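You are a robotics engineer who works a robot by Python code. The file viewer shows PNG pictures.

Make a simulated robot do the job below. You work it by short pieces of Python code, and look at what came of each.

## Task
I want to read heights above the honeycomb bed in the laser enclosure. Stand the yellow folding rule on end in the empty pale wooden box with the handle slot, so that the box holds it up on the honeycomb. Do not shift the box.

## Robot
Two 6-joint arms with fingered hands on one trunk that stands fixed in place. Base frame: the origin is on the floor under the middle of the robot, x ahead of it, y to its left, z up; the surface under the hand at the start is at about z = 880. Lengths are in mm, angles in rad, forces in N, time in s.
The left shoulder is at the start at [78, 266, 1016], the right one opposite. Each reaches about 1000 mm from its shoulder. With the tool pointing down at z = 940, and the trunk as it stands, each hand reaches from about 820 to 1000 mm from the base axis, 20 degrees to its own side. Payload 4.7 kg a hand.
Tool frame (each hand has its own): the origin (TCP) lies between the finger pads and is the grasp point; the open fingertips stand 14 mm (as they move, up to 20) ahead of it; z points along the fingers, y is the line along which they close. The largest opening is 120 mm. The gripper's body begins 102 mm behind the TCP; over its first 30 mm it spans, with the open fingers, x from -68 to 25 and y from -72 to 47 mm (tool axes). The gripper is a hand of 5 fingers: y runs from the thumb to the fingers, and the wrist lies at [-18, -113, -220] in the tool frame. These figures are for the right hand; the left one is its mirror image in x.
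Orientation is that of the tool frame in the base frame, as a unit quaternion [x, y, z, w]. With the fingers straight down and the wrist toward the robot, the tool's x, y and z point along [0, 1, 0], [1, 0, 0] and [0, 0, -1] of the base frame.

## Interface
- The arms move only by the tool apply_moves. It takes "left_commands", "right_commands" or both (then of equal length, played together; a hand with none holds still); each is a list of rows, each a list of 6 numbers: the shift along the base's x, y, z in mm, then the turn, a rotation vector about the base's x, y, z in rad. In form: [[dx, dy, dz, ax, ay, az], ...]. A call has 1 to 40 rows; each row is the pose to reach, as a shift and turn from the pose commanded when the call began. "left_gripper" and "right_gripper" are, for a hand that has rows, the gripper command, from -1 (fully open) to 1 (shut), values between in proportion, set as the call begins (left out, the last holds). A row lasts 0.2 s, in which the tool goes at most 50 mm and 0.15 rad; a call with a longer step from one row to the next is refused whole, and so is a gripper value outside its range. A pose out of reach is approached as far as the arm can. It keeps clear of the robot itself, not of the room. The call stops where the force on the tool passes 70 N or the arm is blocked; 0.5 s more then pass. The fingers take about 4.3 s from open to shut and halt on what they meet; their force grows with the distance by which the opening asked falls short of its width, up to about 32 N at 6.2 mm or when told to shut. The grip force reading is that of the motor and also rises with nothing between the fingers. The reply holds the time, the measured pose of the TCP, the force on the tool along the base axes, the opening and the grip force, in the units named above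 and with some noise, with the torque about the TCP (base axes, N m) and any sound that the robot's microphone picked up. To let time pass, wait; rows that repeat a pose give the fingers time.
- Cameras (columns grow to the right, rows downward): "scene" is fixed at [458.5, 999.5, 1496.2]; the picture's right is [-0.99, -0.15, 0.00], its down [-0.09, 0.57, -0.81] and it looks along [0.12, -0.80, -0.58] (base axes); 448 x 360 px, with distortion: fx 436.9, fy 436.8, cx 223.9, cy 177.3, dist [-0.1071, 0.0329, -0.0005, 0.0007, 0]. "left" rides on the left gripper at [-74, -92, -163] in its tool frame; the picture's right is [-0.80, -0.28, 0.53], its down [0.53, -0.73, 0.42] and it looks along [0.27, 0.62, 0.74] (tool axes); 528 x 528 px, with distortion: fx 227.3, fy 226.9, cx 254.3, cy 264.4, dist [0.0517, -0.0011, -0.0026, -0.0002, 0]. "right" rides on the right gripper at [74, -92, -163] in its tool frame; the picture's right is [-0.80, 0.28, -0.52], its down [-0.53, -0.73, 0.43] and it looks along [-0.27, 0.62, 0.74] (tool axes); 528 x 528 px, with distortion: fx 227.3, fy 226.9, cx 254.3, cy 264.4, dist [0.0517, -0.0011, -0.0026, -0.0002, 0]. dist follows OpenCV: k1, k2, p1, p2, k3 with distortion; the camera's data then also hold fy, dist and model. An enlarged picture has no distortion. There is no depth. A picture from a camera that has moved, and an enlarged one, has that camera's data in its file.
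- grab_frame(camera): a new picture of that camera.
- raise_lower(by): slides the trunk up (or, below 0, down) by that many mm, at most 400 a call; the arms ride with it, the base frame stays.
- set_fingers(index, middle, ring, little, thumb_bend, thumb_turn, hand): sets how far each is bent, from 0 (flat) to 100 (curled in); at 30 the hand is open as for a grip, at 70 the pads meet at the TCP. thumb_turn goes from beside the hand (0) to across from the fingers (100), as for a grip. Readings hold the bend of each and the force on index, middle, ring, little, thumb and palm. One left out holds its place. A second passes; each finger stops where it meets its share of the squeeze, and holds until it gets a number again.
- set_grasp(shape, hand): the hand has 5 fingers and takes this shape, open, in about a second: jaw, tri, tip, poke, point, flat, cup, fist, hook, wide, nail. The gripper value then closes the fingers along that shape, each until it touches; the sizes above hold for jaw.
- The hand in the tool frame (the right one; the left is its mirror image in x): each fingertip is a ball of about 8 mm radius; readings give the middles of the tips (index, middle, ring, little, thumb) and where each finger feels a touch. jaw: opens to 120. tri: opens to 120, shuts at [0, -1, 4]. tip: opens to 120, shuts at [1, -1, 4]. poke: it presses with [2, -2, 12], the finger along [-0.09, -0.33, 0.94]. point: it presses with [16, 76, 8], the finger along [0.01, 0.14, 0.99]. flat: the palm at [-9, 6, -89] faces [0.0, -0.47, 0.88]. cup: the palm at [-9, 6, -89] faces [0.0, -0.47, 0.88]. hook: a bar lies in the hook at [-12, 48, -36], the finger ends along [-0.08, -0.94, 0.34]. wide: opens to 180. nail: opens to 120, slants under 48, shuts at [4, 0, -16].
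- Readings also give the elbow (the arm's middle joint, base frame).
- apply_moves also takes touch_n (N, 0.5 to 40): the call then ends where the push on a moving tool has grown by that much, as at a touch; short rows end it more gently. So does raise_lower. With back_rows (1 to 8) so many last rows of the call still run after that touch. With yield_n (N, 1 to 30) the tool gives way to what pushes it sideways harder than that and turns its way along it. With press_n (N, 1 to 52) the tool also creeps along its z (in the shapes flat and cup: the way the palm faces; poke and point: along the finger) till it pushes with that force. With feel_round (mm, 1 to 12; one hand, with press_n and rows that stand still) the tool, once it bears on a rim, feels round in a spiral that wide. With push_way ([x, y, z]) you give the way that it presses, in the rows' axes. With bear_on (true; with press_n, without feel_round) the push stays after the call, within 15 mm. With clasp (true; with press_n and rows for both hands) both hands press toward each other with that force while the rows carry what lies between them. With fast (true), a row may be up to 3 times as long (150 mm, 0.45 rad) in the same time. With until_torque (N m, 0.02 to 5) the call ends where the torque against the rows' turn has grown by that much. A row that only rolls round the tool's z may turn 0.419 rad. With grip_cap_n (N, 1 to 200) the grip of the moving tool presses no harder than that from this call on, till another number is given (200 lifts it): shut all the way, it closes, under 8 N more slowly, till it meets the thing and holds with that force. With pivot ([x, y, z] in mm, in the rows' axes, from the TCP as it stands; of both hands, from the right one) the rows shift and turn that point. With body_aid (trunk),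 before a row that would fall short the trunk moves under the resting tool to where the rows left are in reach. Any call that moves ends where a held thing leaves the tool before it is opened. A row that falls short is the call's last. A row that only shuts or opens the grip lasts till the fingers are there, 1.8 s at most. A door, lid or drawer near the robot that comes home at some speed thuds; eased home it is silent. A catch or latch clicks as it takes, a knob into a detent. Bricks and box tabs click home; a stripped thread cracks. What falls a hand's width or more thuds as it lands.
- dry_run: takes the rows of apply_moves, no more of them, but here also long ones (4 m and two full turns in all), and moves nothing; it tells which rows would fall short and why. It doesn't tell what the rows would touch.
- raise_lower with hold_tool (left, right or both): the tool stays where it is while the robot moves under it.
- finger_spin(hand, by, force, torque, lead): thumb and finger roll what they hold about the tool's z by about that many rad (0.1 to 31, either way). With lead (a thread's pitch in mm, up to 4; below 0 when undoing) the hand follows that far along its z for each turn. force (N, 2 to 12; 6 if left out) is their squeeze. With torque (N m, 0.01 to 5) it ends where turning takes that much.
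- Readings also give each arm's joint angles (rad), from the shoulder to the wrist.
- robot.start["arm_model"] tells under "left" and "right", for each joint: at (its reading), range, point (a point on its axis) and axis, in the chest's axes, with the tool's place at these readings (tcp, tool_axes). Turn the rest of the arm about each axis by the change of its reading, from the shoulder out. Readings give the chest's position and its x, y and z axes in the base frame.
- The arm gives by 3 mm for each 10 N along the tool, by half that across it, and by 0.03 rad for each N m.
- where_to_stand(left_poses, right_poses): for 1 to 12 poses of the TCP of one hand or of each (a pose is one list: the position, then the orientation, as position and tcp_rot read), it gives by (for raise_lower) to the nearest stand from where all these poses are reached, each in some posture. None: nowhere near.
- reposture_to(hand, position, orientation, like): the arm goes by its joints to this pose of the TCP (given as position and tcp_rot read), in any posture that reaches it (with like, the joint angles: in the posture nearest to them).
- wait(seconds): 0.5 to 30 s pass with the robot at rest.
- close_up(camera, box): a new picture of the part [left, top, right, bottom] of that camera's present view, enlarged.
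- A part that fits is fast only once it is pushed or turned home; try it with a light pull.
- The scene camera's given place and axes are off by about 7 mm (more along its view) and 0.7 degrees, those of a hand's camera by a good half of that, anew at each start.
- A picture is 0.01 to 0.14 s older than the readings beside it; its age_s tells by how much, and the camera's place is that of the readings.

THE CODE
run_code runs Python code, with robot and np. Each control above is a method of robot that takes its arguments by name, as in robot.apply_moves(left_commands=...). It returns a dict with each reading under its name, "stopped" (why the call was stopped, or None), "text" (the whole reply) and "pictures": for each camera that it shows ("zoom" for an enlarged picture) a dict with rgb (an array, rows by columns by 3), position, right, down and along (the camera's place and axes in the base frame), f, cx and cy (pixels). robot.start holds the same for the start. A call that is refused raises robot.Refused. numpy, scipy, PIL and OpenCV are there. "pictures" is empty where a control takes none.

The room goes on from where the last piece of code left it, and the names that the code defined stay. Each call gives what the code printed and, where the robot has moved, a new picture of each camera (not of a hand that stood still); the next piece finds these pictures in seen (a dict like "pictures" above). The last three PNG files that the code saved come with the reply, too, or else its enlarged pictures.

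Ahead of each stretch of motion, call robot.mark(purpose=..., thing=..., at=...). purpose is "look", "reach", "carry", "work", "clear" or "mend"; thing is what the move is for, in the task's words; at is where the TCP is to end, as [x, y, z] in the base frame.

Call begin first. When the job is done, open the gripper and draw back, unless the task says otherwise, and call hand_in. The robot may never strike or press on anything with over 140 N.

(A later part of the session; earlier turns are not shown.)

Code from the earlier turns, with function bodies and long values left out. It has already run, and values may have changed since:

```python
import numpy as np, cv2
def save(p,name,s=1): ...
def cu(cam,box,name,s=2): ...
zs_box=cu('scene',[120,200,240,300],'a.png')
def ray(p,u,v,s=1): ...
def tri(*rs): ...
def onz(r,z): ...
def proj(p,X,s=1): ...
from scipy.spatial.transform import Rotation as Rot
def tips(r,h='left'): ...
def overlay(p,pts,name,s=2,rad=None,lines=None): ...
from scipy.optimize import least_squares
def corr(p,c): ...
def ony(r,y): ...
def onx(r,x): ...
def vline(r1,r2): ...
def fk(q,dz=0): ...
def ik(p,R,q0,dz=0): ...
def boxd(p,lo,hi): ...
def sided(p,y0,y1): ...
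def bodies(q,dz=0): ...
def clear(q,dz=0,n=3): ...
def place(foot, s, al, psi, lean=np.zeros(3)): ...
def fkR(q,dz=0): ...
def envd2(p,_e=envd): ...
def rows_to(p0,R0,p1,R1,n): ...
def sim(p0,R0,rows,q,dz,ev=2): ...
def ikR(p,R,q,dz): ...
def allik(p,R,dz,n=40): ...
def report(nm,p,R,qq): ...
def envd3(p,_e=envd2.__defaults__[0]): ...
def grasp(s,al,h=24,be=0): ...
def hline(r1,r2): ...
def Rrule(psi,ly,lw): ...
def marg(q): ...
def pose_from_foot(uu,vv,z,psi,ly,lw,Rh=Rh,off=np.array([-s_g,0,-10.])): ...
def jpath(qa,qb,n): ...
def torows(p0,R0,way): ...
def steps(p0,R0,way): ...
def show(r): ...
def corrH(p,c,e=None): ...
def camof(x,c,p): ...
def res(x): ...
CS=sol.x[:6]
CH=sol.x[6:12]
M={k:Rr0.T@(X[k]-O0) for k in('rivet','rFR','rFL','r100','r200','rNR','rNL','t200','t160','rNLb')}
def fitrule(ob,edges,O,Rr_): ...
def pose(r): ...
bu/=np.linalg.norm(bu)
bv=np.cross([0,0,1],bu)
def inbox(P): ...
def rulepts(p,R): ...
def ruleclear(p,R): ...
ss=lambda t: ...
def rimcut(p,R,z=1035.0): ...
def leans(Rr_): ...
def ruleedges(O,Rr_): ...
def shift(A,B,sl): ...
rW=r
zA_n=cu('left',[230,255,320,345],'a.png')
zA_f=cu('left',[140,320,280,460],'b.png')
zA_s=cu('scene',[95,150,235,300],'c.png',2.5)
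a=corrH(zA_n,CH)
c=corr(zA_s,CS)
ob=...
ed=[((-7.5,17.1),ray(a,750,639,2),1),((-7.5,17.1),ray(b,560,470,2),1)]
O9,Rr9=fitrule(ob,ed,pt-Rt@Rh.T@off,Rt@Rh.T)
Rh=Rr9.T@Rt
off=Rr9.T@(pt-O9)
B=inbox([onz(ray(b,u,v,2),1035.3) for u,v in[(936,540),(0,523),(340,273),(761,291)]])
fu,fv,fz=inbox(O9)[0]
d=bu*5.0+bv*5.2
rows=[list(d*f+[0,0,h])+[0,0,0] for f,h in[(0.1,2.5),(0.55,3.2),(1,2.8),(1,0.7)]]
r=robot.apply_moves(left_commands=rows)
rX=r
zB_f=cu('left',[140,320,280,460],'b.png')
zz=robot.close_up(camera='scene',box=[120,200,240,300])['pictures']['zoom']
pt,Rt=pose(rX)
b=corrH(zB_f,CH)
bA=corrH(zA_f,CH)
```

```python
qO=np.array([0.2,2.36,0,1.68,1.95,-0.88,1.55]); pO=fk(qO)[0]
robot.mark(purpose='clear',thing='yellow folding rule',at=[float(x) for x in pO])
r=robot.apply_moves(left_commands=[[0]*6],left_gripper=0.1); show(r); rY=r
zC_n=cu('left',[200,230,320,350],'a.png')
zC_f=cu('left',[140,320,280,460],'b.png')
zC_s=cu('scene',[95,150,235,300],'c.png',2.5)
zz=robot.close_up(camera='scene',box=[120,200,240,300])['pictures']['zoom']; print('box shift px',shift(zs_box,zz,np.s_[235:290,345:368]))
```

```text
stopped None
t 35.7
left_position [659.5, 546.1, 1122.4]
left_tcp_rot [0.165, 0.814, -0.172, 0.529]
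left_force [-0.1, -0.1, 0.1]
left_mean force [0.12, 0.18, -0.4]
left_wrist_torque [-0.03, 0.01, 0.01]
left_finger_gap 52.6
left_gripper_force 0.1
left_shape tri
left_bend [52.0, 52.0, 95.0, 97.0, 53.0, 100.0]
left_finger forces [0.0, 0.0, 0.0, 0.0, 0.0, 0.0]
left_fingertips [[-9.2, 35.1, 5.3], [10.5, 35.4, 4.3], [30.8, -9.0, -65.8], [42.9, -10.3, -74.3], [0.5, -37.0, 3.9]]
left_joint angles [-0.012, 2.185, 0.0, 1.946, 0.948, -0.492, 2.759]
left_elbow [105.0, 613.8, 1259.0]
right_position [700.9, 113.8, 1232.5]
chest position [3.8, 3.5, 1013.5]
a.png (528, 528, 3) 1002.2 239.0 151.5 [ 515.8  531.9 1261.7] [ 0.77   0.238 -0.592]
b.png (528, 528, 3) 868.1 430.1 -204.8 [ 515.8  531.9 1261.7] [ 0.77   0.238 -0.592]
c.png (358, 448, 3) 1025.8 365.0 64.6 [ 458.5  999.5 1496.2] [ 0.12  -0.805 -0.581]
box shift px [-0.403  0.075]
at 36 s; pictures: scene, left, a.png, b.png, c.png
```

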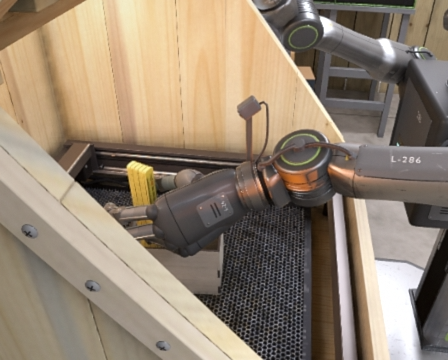

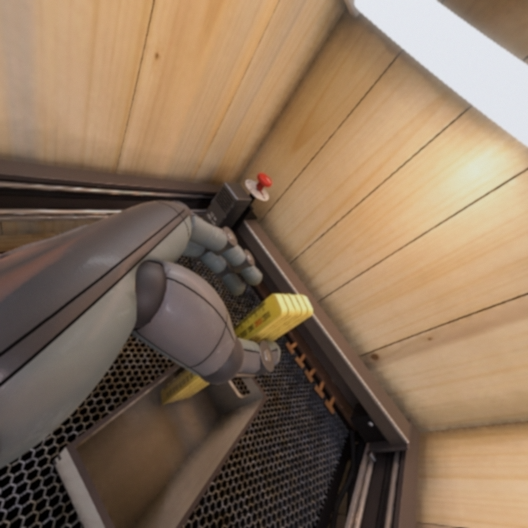

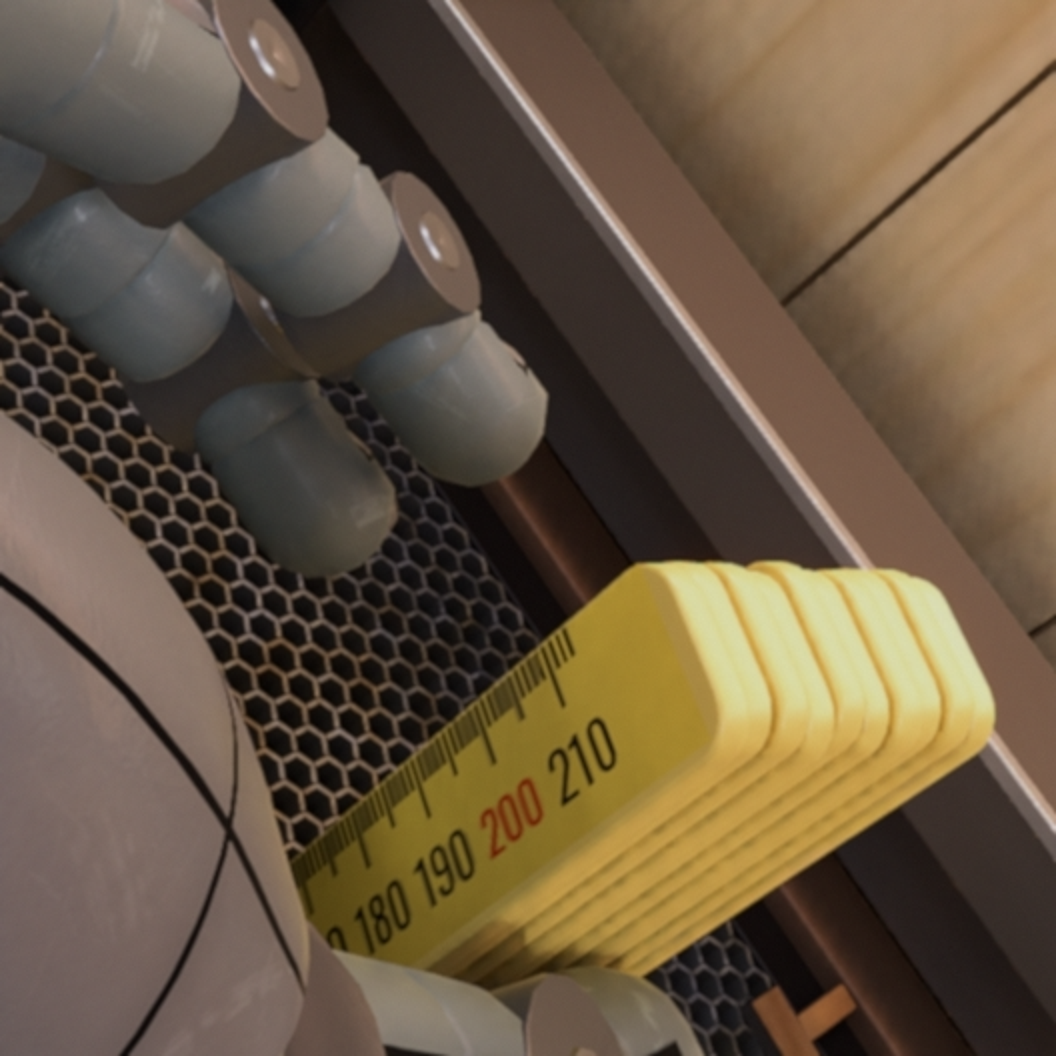

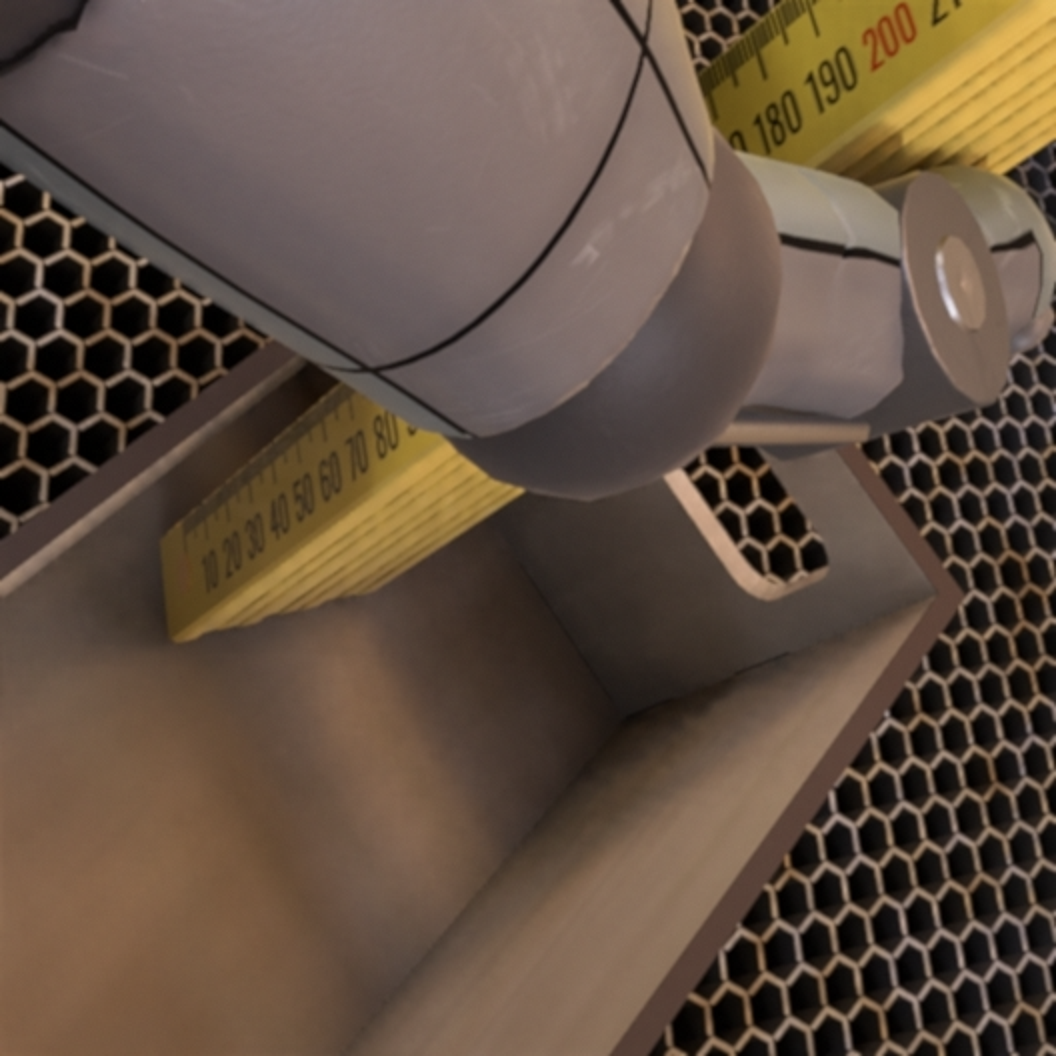

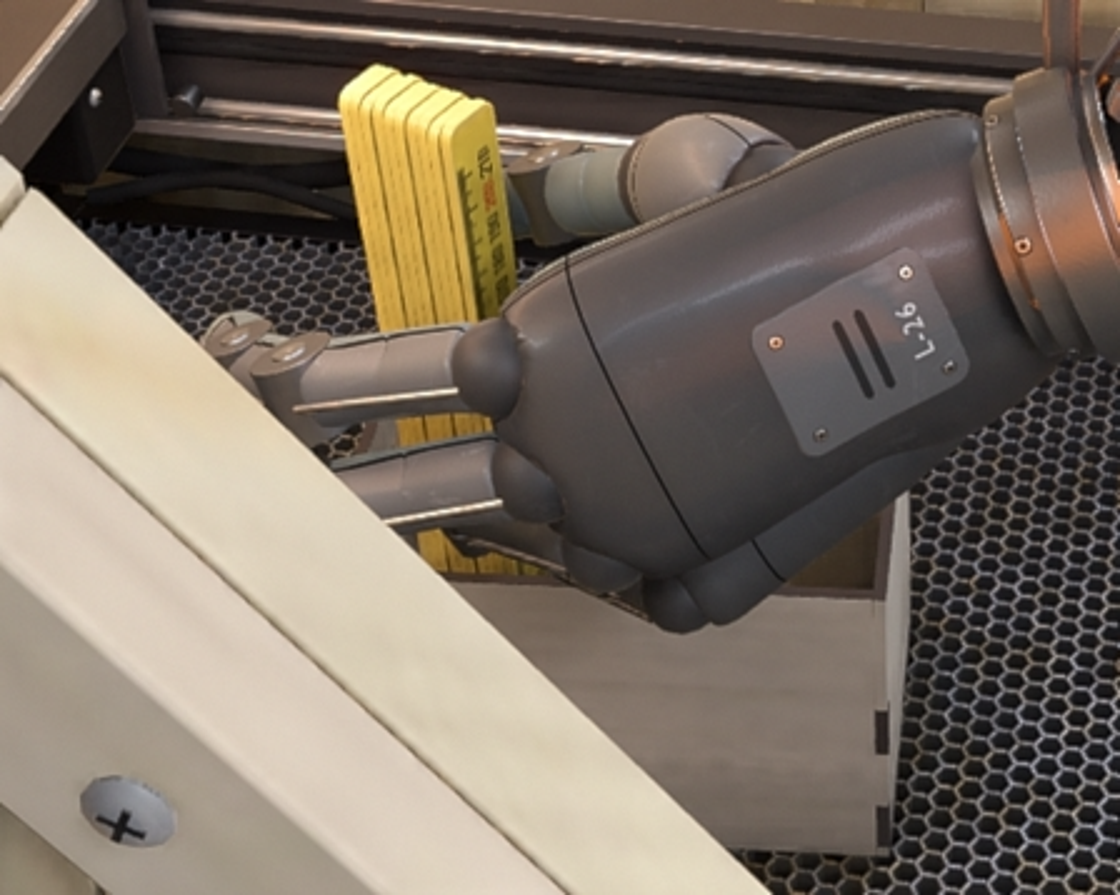

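```python
a=corrH(zC_n,CH); b=corrH(zC_f,CH); c=corr(zC_s,CS)
ob=[('rNR',ray(a,636,563,2),1),('rNL',ray(a,707,755,2),1),('r200',ray(a,511,818,2),1),('t200',ray(a,494,762,2),1),
('rFR',ray(b,160,543,2),1),('rFL',ray(b,171,638,2),1),('r200',ray(c,491,196,2.5),.5)]
ed=[((-7.5,17.1),ray(a,800,876,2),1),((-7.5,17.1),ray(b,450,540,2),1)]
pt,Rt=pose(rY); OF,RrF=fitrule(ob,ed,O9,Rr9); print(OF,inbox(OF),leans(RrF))
Rh=RrF.T@Rt; off=RrF.T@(pt-OF); UW,VW=144.6,86.0; print('gaps',rimcut(pt,Rt))
def rd(x): return boxd(RrF.T@(x-OF),[-229,-7.5,-17.2],[0,7.5,17.2])
print('tips to rule',[round(rd(x)-8,1) for x in tips(rY)], (RrF.T@(tips(rY)-OF).T).T)
overlay(c,None,'c.png',2,lines=ruleedges(OF,RrF))
def handpts(gap):
    y=gap/2+9
    return {'thumb':([0,-y,4],9),'thumb2':([0,-y-8,-18],11),'thumb3':([0,-y*.6-30,-45],13),'idx':([-9,y,4],9),'mid':([10,y,4],9),'ringK':([32,12,-42],11),'ringD':([31,-5,-52],10),'litK':([48,10,-52],10)}
qY,_=ik(pt,Rt,np.array(rY['left_joint angles']))
n=12; wayO=jpath(qY,qO,n)
for i,(p,R) in enumerate([(pt,Rt)]+wayO):
    q,e=ik(p,R,qY); print(i,(p-pt).round(),{k:round(rd(p+R@v)-rr_) for k,(v,rr_) in handpts(54+5.5*i).items()},clear(q,0,2))
```

```text
fit max res 0.41
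[645.572 523.976 941.983] [[108.463  63.745 941.983]] {'psi': np.float64(-22.3), 'ly': np.float64(1.5), 'lw': np.float64(-0.2), 'tilt': np.float64(1.5)}
gaps (np.float64(16.5781838497833), np.float64(5.284385278384477))
tips to rule [np.float64(40.2), np.float64(39.8), np.float64(43.8), np.float64(56.1), np.float64(0.7)] [[-184.614   55.724   16.4  ]
 [-166.879   55.297    7.771]
 [-178.888   17.682  -67.98 ]
 [-171.163   16.772  -80.624]
 [-181.997  -16.175    5.533]]
0 [0. 0. 0.] {'thumb': -1, 'thumb2': 2, 'thumb3': 16, 'idx': 40, 'mid': 39, 'ringK': 29, 'ringD': 30, 'litK': 41} [('hand-box', 62), ('wrist-front', 101)]
1 [-0.  2.  2.] {'thumb': -1, 'thumb2': 3, 'thumb3': 17, 'idx': 45, 'mid': 44, 'ringK': 31, 'ringD': 32, 'litK': 43} [('hand-box', 66), ('wrist-front', 104)]
2 [-1.  8.  8.] {'thumb': -3, 'thumb2': 1, 'thumb3': 17, 'idx': 53, 'mid': 52, 'ringK': 37, 'ringD': 36, 'litK': 49} [('hand-box', 76), ('wrist-front', 112)]
3 [-4. 17. 17.] {'thumb': -7, 'thumb2': 0, 'thumb3': 19, 'idx': 62, 'mid': 62, 'ringK': 45, 'ringD': 44, 'litK': 57} [('hand-box', 91), ('cam-roof', 120)]
4 [-8. 25. 28.] {'thumb': -9, 'thumb2': 2, 'thumb3': 23, 'idx': 71, 'mid': 71, 'ringK': 54, 'ringD': 52, 'litK': 67} [('hand-box', 107), ('cam-roof', 108)]
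5 [-15.  32.  39.] {'thumb': -8, 'thumb2': 9, 'thumb3': 32, 'idx': 77, 'mid': 77, 'ringK': 63, 'ringD': 62, 'litK': 77} [('cam-roof', 96), ('cam-lid', 108)]
6 [-25.  36.  50.] {'thumb': 2, 'thumb2': 22, 'thumb3': 46, 'idx': 80, 'mid': 81, 'ringK': 71, 'ringD': 71, 'litK': 86} [('cam-roof', 86), ('cam-lid', 96)]
7 [-36.  35.  60.] {'thumb': 17, 'thumb2': 38, 'thumb3': 61, 'idx': 80, 'mid': 82, 'ringK': 79, 'ringD': 81, 'litK': 94} [('cam-roof', 79), ('cam-lid', 85)]
8 [-48.  32.  71.] {'thumb': 35, 'thumb2': 56, 'thumb3': 78, 'idx': 79, 'mid': 80, 'ringK': 87, 'ringD': 92, 'litK': 103} [('cam-roof', 76), ('cam-lid', 76)]
9 [-59.  26.  80.] {'thumb': 53, 'thumb2': 74, 'thumb3': 95, 'idx': 76, 'mid': 78, 'ringK': 94, 'ringD': 102, 'litK': 111} [('cam-lid', 69), ('cam-roof', 77)]
10 [-69.  19.  88.] {'thumb': 71, 'thumb2': 91, 'thumb3': 110, 'idx': 75, 'mid': 77, 'ringK': 101, 'ringD': 111, 'litK': 118} [('cam-lid', 64), ('cam-roof', 80)]
11 [-76.  14.  94.] {'thumb': 84, 'thumb2': 103, 'thumb3': 121, 'idx': 74, 'mid': 76, 'ringK': 106, 'ringD': 118, 'litK': 123} [('cam-lid', 61), ('cam-roof', 84)]
12 [-78.  11.  96.] {'thumb': 90, 'thumb2': 109, 'thumb3': 125, 'idx': 75, 'mid': 77, 'ringK': 108, 'ringD': 120, 'litK': 125} [('cam-lid', 60), ('cam-roof', 85)]
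at 36 s; pictures: c.png
```

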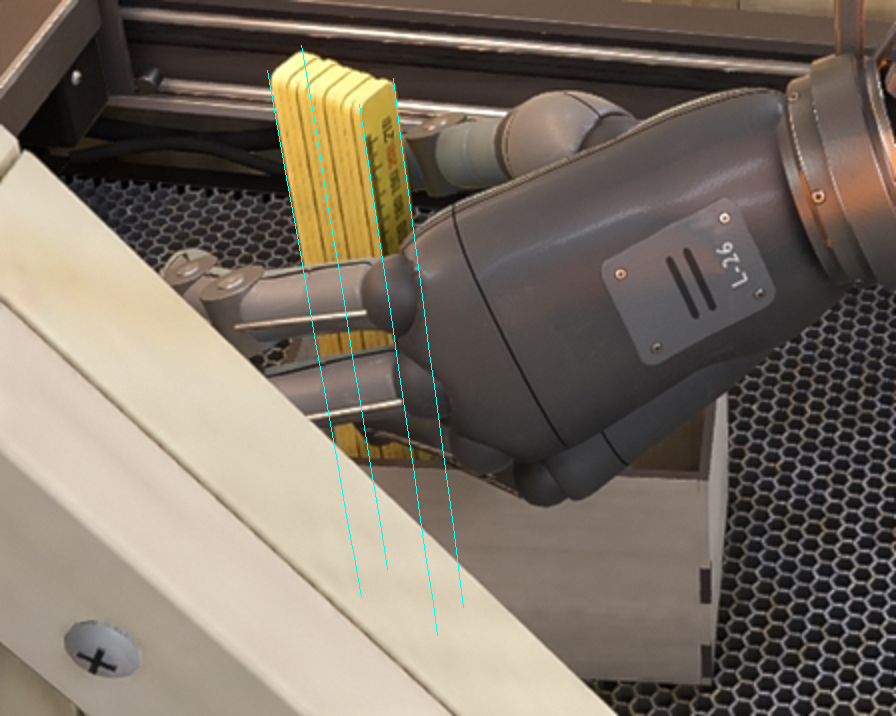

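```python
print('foot',inbox([onz(ray(b,u,v,2),z) for z in(941,944) for u,v in[(160,543),(171,638)]]))
zD_f=cu('left',[130,345,215,430],'b.png')
zD_n=cu('left',[225,280,320,375],'a.png')
zD_s=cu('scene',[115,150,190,210],'c.png',2.5)
ob2=ob+[]
def f(x):
    R=Rrule(x[3],0,0); r=[]
    for k,(o,d),w in ob2: r+=list(w*np.cross(x[:3]+R@M[k]-o,d))
    return np.array(r)
s=least_squares(f,np.r_[OF,-22]); print('upright fit',inbox(s.x[:3]),s.x[3],np.abs(s.fun).max())
```

```text
foot [[ 96.592  78.019 941.   ]
 [ 90.628  65.322 941.   ]
 [ 95.495  78.057 944.   ]
 [ 89.586  65.479 944.   ]]
b.png (528, 528, 3) 1435.1 769.9 -499.4 [ 515.8  531.9 1261.7] [ 0.77   0.238 -0.592]
a.png (528, 528, 3) 1267.4 163.0 -86.1 [ 515.8  531.9 1261.7] [ 0.77   0.238 -0.592]
c.png (358, 448, 3) 2580.6 648.3 162.9 [ 458.5  999.5 1496.2] [ 0.12  -0.805 -0.581]
upright fit [[108.924  67.916 943.097]] -20.557908197756735 3.8671654058085263
at 36 s; pictures: b.png, a.png, c.png
```

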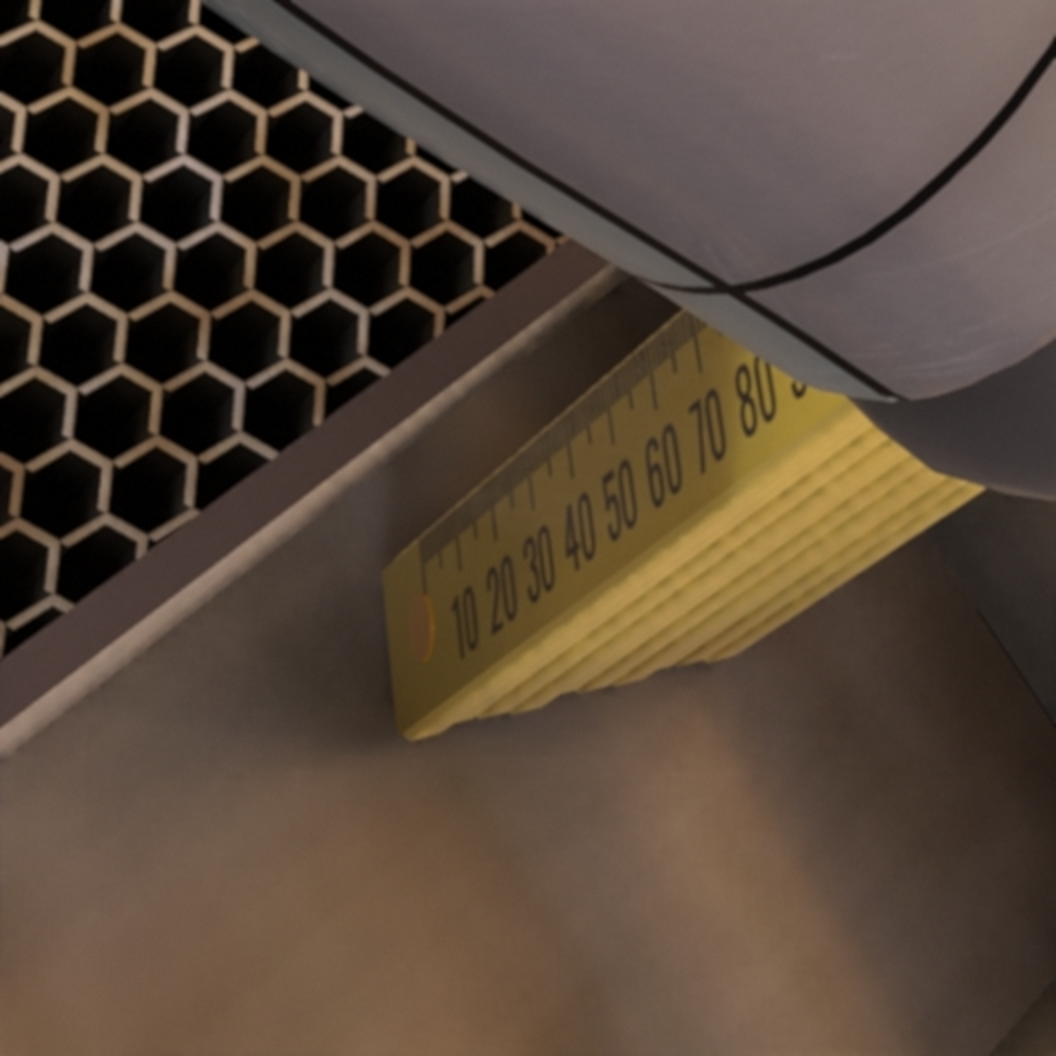

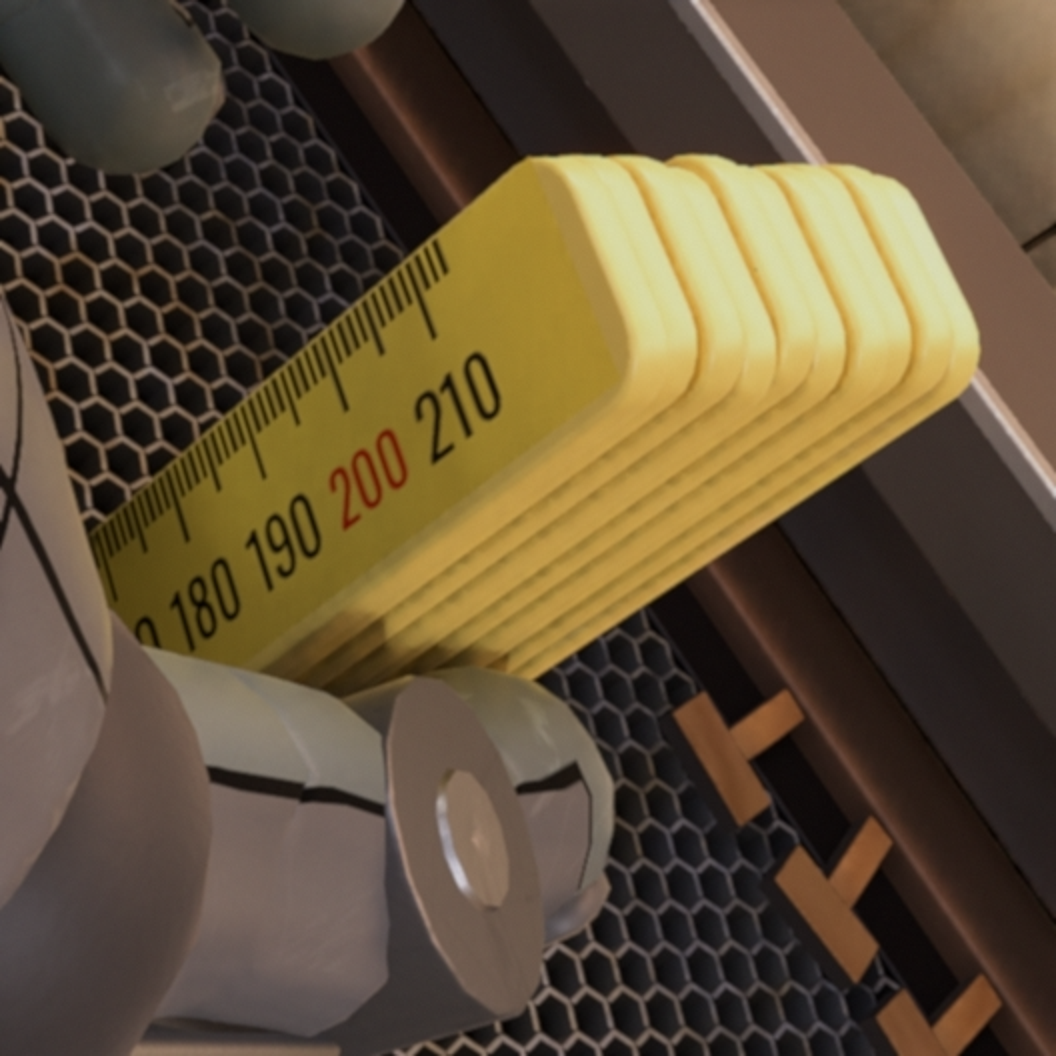

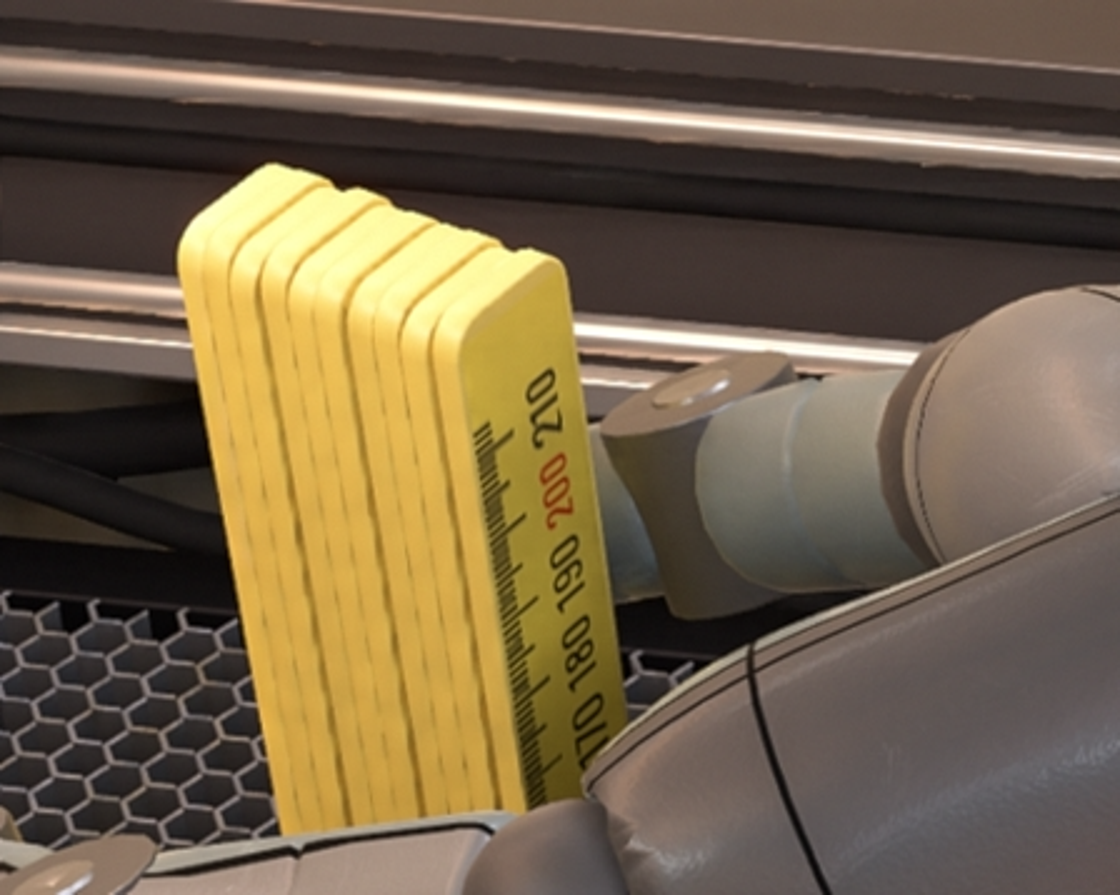

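```python
yh=RrF[:,1].copy(); yh[2]=0; yh/=np.linalg.norm(yh); d=yh*10.8
rows=rows_to(pt,Rt,pt+d,Rt,7)
robot.mark(purpose='work',thing='yellow folding rule',at=[float(x) for x in pt+d])
r=robot.apply_moves(left_commands=rows); show(r); rZ=r
zE_n=cu('left',[225,270,325,370],'a.png')
zE_f=cu('left',[130,345,230,445],'b.png')
zE_s=cu('scene',[115,150,190,210],'c.png',2.5)
zz=robot.close_up(camera='scene',box=[120,200,240,300])['pictures']['zoom']; print('box shift px',shift(zs_box,zz,np.s_[235:290,345:368]))
```

```text
stopped None
t 37.1
left_position [663.4, 554.3, 1121.5]
left_tcp_rot [0.165, 0.814, -0.174, 0.528]
left_force [0.5, 0.1, 0.6]
left_wrist_torque [0.04, 0.02, 0.01]
left_finger_gap 52.8
left_gripper_force 0.1
left_shape tri
left_bend [52.0, 52.0, 95.0, 96.0, 53.0, 100.0]
left_finger forces [0.1, 0.1, 0.1, 0.1, 0.0, 0.0]
left_fingertips [[-9.2, 35.1, 5.3], [10.5, 35.4, 4.3], [30.8, -9.0, -65.8], [42.9, -10.3, -74.3], [0.5, -37.0, 3.9]]
left_joint angles [-0.035, 2.19, 0.0, 1.915, 0.965, -0.459, 2.738]
left_elbow [105.1, 616.5, 1264.0]
right_position [701.0, 113.7, 1232.5]
chest position [3.9, 3.4, 1013.5]
a.png (528, 528, 3) 1205.1 154.9 -29.2 [ 519.8  542.7 1262. ] [ 0.772  0.234 -0.591]
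b.png (528, 528, 3) 1220.6 654.8 -423.2 [ 519.8  542.7 1262. ] [ 0.772  0.234 -0.591]
c.png (358, 448, 3) 2580.6 648.3 162.9 [ 458.5  999.5 1496.2] [ 0.12  -0.805 -0.581]
box shift px [-0.387  0.104]
at 37 s; pictures: scene, left, a.png, b.png, c.png
```

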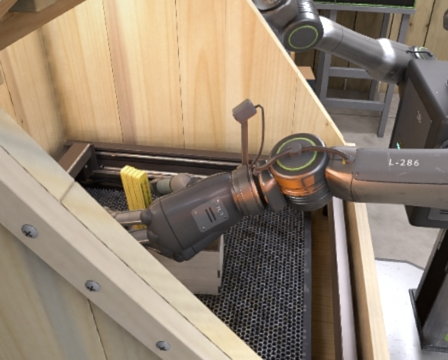

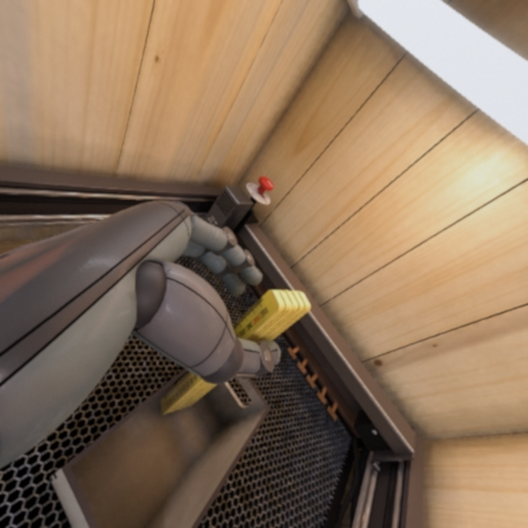

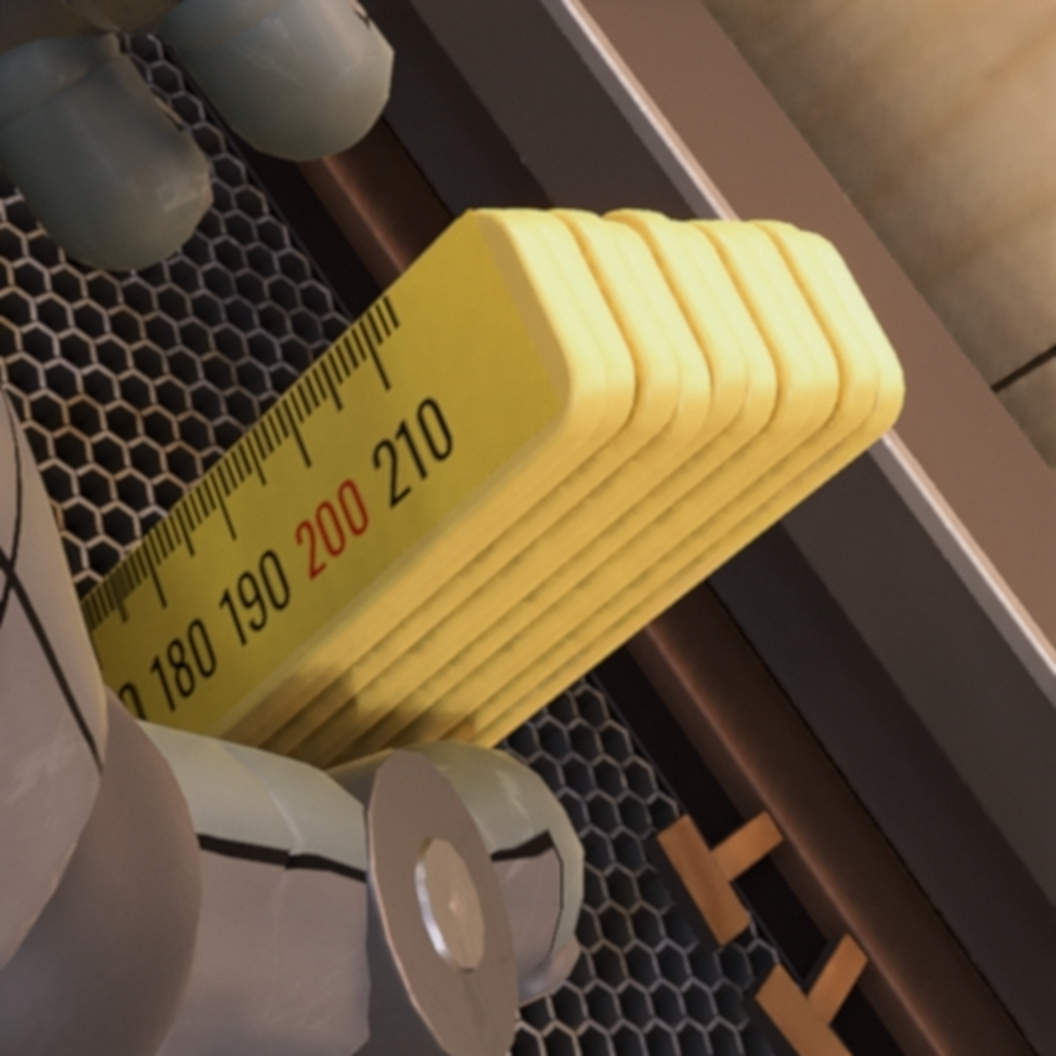

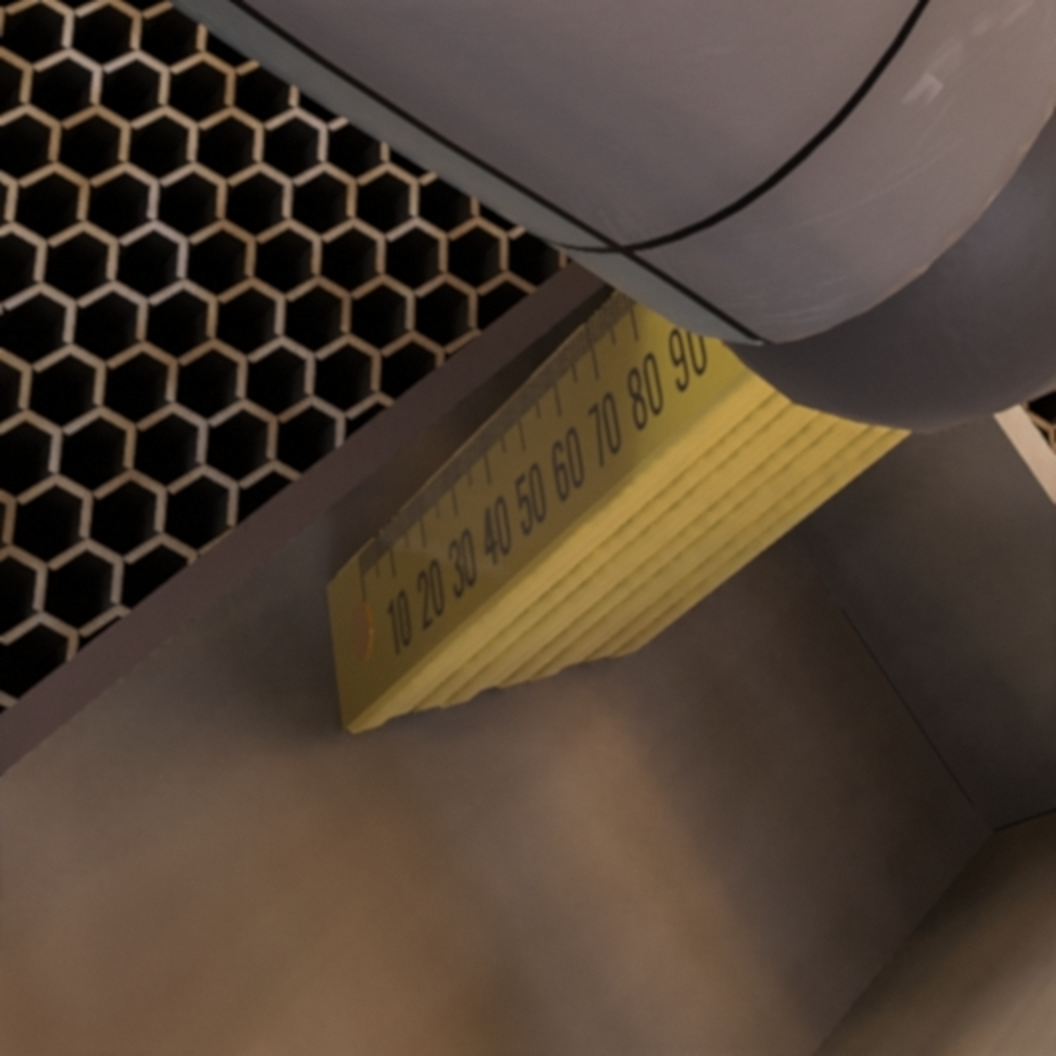

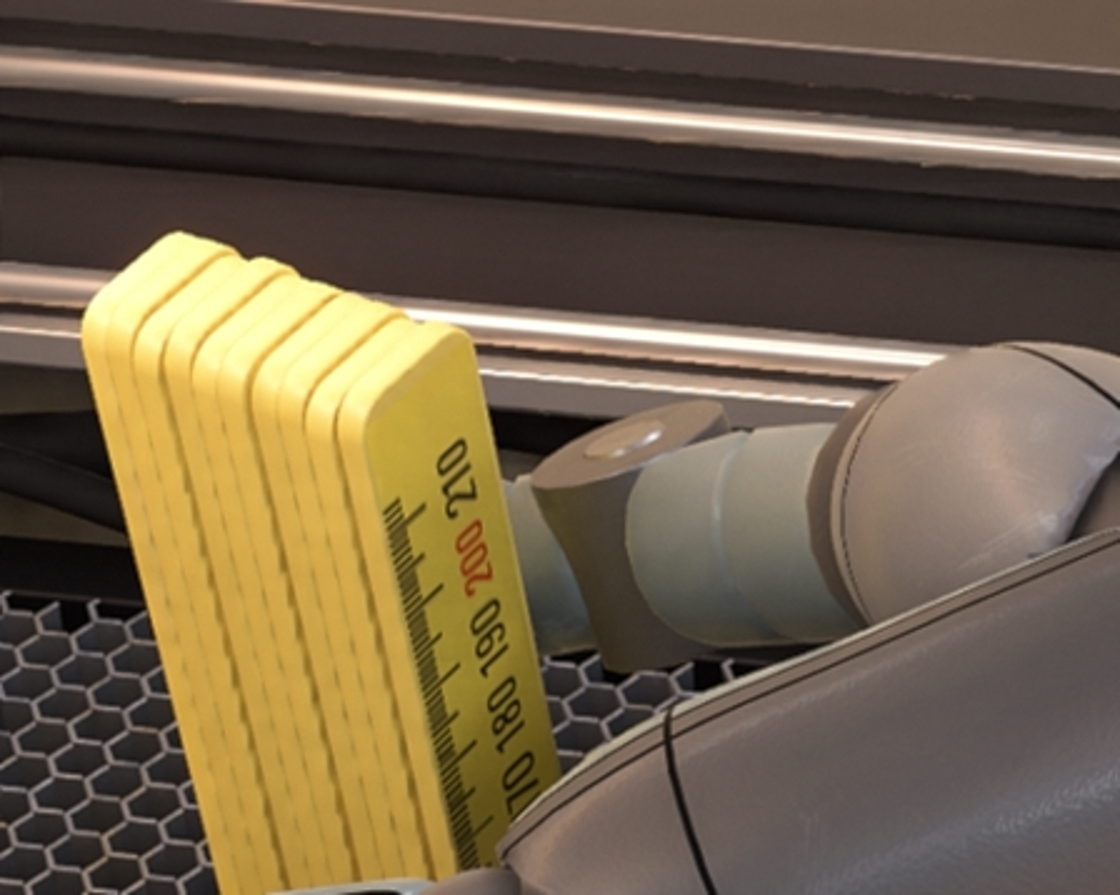

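```python
a=corrH(zE_n,CH); b=corrH(zE_f,CH); c=corr(zE_s,CS)
ob=[('rNR',ray(a,469,211,2),1),('rNL',ray(a,555,422,2),1),('r200',ray(a,332,529,2),1),('t200',ray(a,310,467,2),1),
('rFR',ray(b,326,588,2),1),('rFL',ray(b,345,729,2),1),('rivet',ray(b,362,631,2),1),('r200',ray(c,474,558,2.5),.5)]
ed=[((-7.5,17.1),ray(a,700,582,2),1),((-7.5,17.1),ray(b,770,545,2),1)]
pt,Rt=pose(rZ); OF,RrF=fitrule(ob,ed,OF,RrF); print(OF,inbox(OF),leans(RrF))
print('tips to rule',[round(rd(x)-8,1) for x in tips(rZ)])
qZ,_=ik(pt,Rt,np.array(rZ['left_joint angles']))
qO=np.array([0.2,2.38,0,1.68,1.97,-0.92,1.48]); pO,RO,_=fk(qO)
n=13; tt=np.arange(1,n+1)/n; wayO=[]; q=qZ
for i,(t,(p,R)) in enumerate(zip(tt,jpath(qZ,qO,n))):
    lat=(p-pt)@yh; want=-10*ss(t/0.3)+((pO-pt)@yh+10)*ss((t-0.3)/0.7)
    p=p+np.array([0,1,0])*(want-lat)/yh[1]
    wayO.append((p,R)); q,e=ik(p,R,q); print(i,(p-pt).round(),q.round(2),round(e,1),{k:round(rd(p+R@v)-rr_) for k,(v,rr_) in handpts(54+5*i).items()},clear(q,0,1))
rowsO=torows(pt,Rt,wayO); print(steps(pt,Rt,wayO)); print(robot.dry_run(left_commands=rowsO)['text'])
```

```text
fit max res 0.47
[645.819 524.731 943.346] [[108.781  64.474 943.346]] {'psi': np.float64(-22.1), 'ly': np.float64(5.0), 'lw': np.float64(-0.4), 'tilt': np.float64(5.0)}
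tips to rule [np.float64(37.2), np.float64(37.8), np.float64(42.3), np.float64(54.8), np.float64(3.4)]
0 [-0. -2.  2.] [-0.06  2.22  0.    1.91  0.96 -0.45  2.77] 0.0 {'thumb': 3, 'thumb2': 7, 'thumb3': 19, 'idx': 35, 'mid': 36, 'ringK': 25, 'ringD': 27, 'litK': 38} [('hand-box', 68)]
1 [-1. -5.  8.] [-0.06  2.26  0.    1.92  0.98 -0.46  2.77] 0.0 {'thumb': 10, 'thumb2': 14, 'thumb3': 23, 'idx': 34, 'mid': 34, 'ringK': 22, 'ringD': 26, 'litK': 37} [('hand-box', 71)]
2 [-4. -8. 16.] [-0.05  2.3   0.    1.92  1.03 -0.49  2.73] 0.0 {'thumb': 16, 'thumb2': 22, 'thumb3': 29, 'idx': 32, 'mid': 33, 'ringK': 21, 'ringD': 27, 'litK': 37} [('hand-box', 78)]
3 [-8. -8. 25.] [-0.03  2.33  0.    1.91  1.12 -0.53  2.63] 0.0 {'thumb': 21, 'thumb2': 27, 'thumb3': 35, 'idx': 33, 'mid': 34, 'ringK': 24, 'ringD': 32, 'litK': 41} [('hand-box', 89)]
4 [-15.  -6.  35.] [-0.    2.36  0.    1.9   1.24 -0.57  2.5 ] 0.0 {'thumb': 25, 'thumb2': 32, 'thumb3': 41, 'idx': 33, 'mid': 35, 'ringK': 30, 'ringD': 38, 'litK': 48} [('cam-roof', 98)]
5 [-24.  -5.  45.] [ 0.03  2.38  0.    1.87  1.37 -0.62  2.34] 0.0 {'thumb': 30, 'thumb2': 39, 'thumb3': 51, 'idx': 33, 'mid': 34, 'ringK': 39, 'ringD': 47, 'litK': 57} [('cam-roof', 88)]
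6 [-35.  -3.  55.] [ 0.06  2.39  0.    1.85  1.51 -0.67  2.17] 0.0 {'thumb': 37, 'thumb2': 49, 'thumb3': 64, 'idx': 33, 'mid': 34, 'ringK': 49, 'ringD': 59, 'litK': 68} [('cam-roof', 80)]
7 [-48.  -2.  64.] [ 0.1   2.4   0.    1.81  1.63 -0.72  2.  ] 0.0 {'thumb': 47, 'thumb2': 63, 'thumb3': 79, 'idx': 36, 'mid': 37, 'ringK': 63, 'ringD': 73, 'litK': 81} [('cam-roof', 76)]
8 [-60.  -1.  73.] [ 0.13  2.4   0.    1.78  1.75 -0.78  1.84] 0.0 {'thumb': 61, 'thumb2': 78, 'thumb3': 95, 'idx': 41, 'mid': 43, 'ringK': 78, 'ringD': 88, 'litK': 95} [('cam-lid', 74)]
9 [-73.  -0.  81.] [ 0.16  2.39  0.    1.74  1.84 -0.83  1.69] 0.0 {'thumb': 75, 'thumb2': 93, 'thumb3': 110, 'idx': 48, 'mid': 51, 'ringK': 91, 'ringD': 102, 'litK': 109} [('cam-lid', 68)]
10 [-83.   0.  87.] [ 0.18  2.39  0.    1.71  1.91 -0.88  1.58] 0.0 {'thumb': 89, 'thumb2': 107, 'thumb3': 123, 'idx': 54, 'mid': 58, 'ringK': 102, 'ringD': 114, 'litK': 120} [('cam-lid', 65)]
11 [-90.   1.  91.] [ 0.19  2.38  0.    1.69  1.95 -0.91  1.51] 0.0 {'thumb': 99, 'thumb2': 117, 'thumb3': 132, 'idx': 59, 'mid': 64, 'ringK': 110, 'ringD': 122, 'litK': 127} [('cam-lid', 63)]
12 [-92.   1.  93.] [ 0.2   2.38  0.    1.68  1.97 -0.92  1.48] 0.0 {'thumb': 104, 'thumb2': 122, 'thumb3': 136, 'idx': 61, 'mid': 66, 'ringK': 113, 'ringD': 125, 'litK': 130} [('cam-lid', 62)]
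(np.float64(15.57428634269227), 0.06929161126068187)
every row is in reach
left fingertips at the last pose, as now bent (base frame): [[599.0, 581.0, 1216.0], [585.0, 591.0, 1203.0], [512.0, 585.0, 1250.0], [499.0, 592.0, 1248.0], [552.0, 525.0, 1212.0]]
at 37 s; pictures: scene
```

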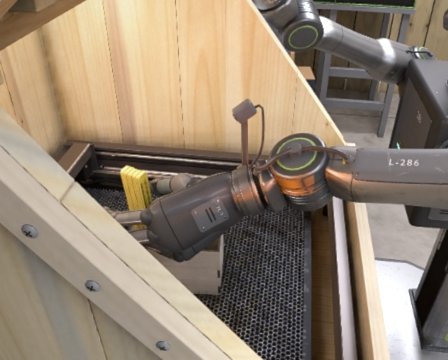

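```python
qO=np.array([0.22,2.38,0,1.66,2.04,-1.03,1.3]); pO,RO,_=fk(qO)
n=15; tt=np.arange(1,n+1)/n; wayO=[]; q=qZ; mins=[]
for i,(t,(p,R)) in enumerate(zip(tt,jpath(qZ,qO,n))):
    lat=(p-pt)@yh; want=-10*ss(t/0.26)+((pO-pt)@yh+10)*ss((t-0.26)/0.74)
    p=p+np.array([0,1,0])*(want-lat)/yh[1]
    wayO.append((p,R)); q,e=ik(p,R,q); mins.append((min(round(rd(p+R@v)-rr_) for k,(v,rr_) in handpts(54+4.5*i).items()),clear(q,0,1)[0][1],round(float(q[1]),2)))
print(mins); rowsO=torows(pt,Rt,wayO); txt=robot.dry_run(left_commands=rowsO)['text']; print(txt)
if txt.startswith('every') and min(m[0] for m in mins[2:])>=13 and min(m[1] for m in mins)>40:
    robot.mark(purpose='clear',thing='yellow folding rule',at=[float(x) for x in pO])
    r=robot.apply_moves(left_commands=rowsO,left_gripper=-1); show(r); rO=r
    zF_s=cu('scene',[115,150,190,210],'c.png',2.5)
    zF_w=cu('scene',[90,150,250,305],'a.png',2.5)
    zz=robot.close_up(camera='scene',box=[120,200,240,300])['pictures']['zoom']; print('box shift px',shift(zs_box,zz,np.s_[235:290,345:368]))
```

```text
[(3, 68, 2.22), (9, 69, 2.25), (15, 75, 2.29), (19, 84, 2.32), (23, 95, 2.35), (28, 96, 2.38), (30, 87, 2.4), (29, 81, 2.41), (31, 78, 2.41), (36, 78, 2.41), (43, 76, 2.4), (50, 74, 2.39), (56, 72, 2.39), (61, 71, 2.38), (62, 71, 2.38)]
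every row is in reach
left fingertips at the last pose, as now bent (base frame): [[574.0, 577.0, 1205.0], [560.0, 589.0, 1195.0], [493.0, 586.0, 1249.0], [481.0, 595.0, 1250.0], [523.0, 526.0, 1203.0]]
stopped None
t 41.2
left_position [544.0, 556.4, 1204.1]
left_tcp_rot [0.309, 0.917, -0.095, 0.233]
left_force [-0.1, 0.2, 0.0]
left_wrist_torque [0.01, -0.02, -0.02]
left_finger_gap 115.8
left_gripper_force 0.2
left_shape tri
left_bend [30.0, 30.0, 95.0, 96.0, 32.0, 97.0]
left_finger forces [0.0, 0.1, 0.1, 0.0, 0.1, 0.0]
left_fingertips [[-10.9, 68.1, 4.2], [10.9, 69.4, 5.0], [30.8, -9.0, -65.8], [42.9, -10.3, -74.3], [-0.1, -69.3, 2.5]]
left_joint angles [0.243, 2.363, 0.0, 1.672, 2.009, -1.04, 1.311]
left_elbow [55.2, 566.3, 1322.0]
right_position [700.9, 113.7, 1232.5]
chest position [3.5, 3.3, 1013.5]
c.png (358, 448, 3) 2580.6 648.3 162.9 [ 458.5  999.5 1496.2] [ 0.12  -0.805 -0.581]
a.png (358, 448, 3) 991.8 349.2 62.5 [ 458.5  999.5 1496.2] [ 0.12  -0.805 -0.581]
box shift px [-0.26   0.054]
at 41 s; pictures: scene, left, c.png, a.png
```

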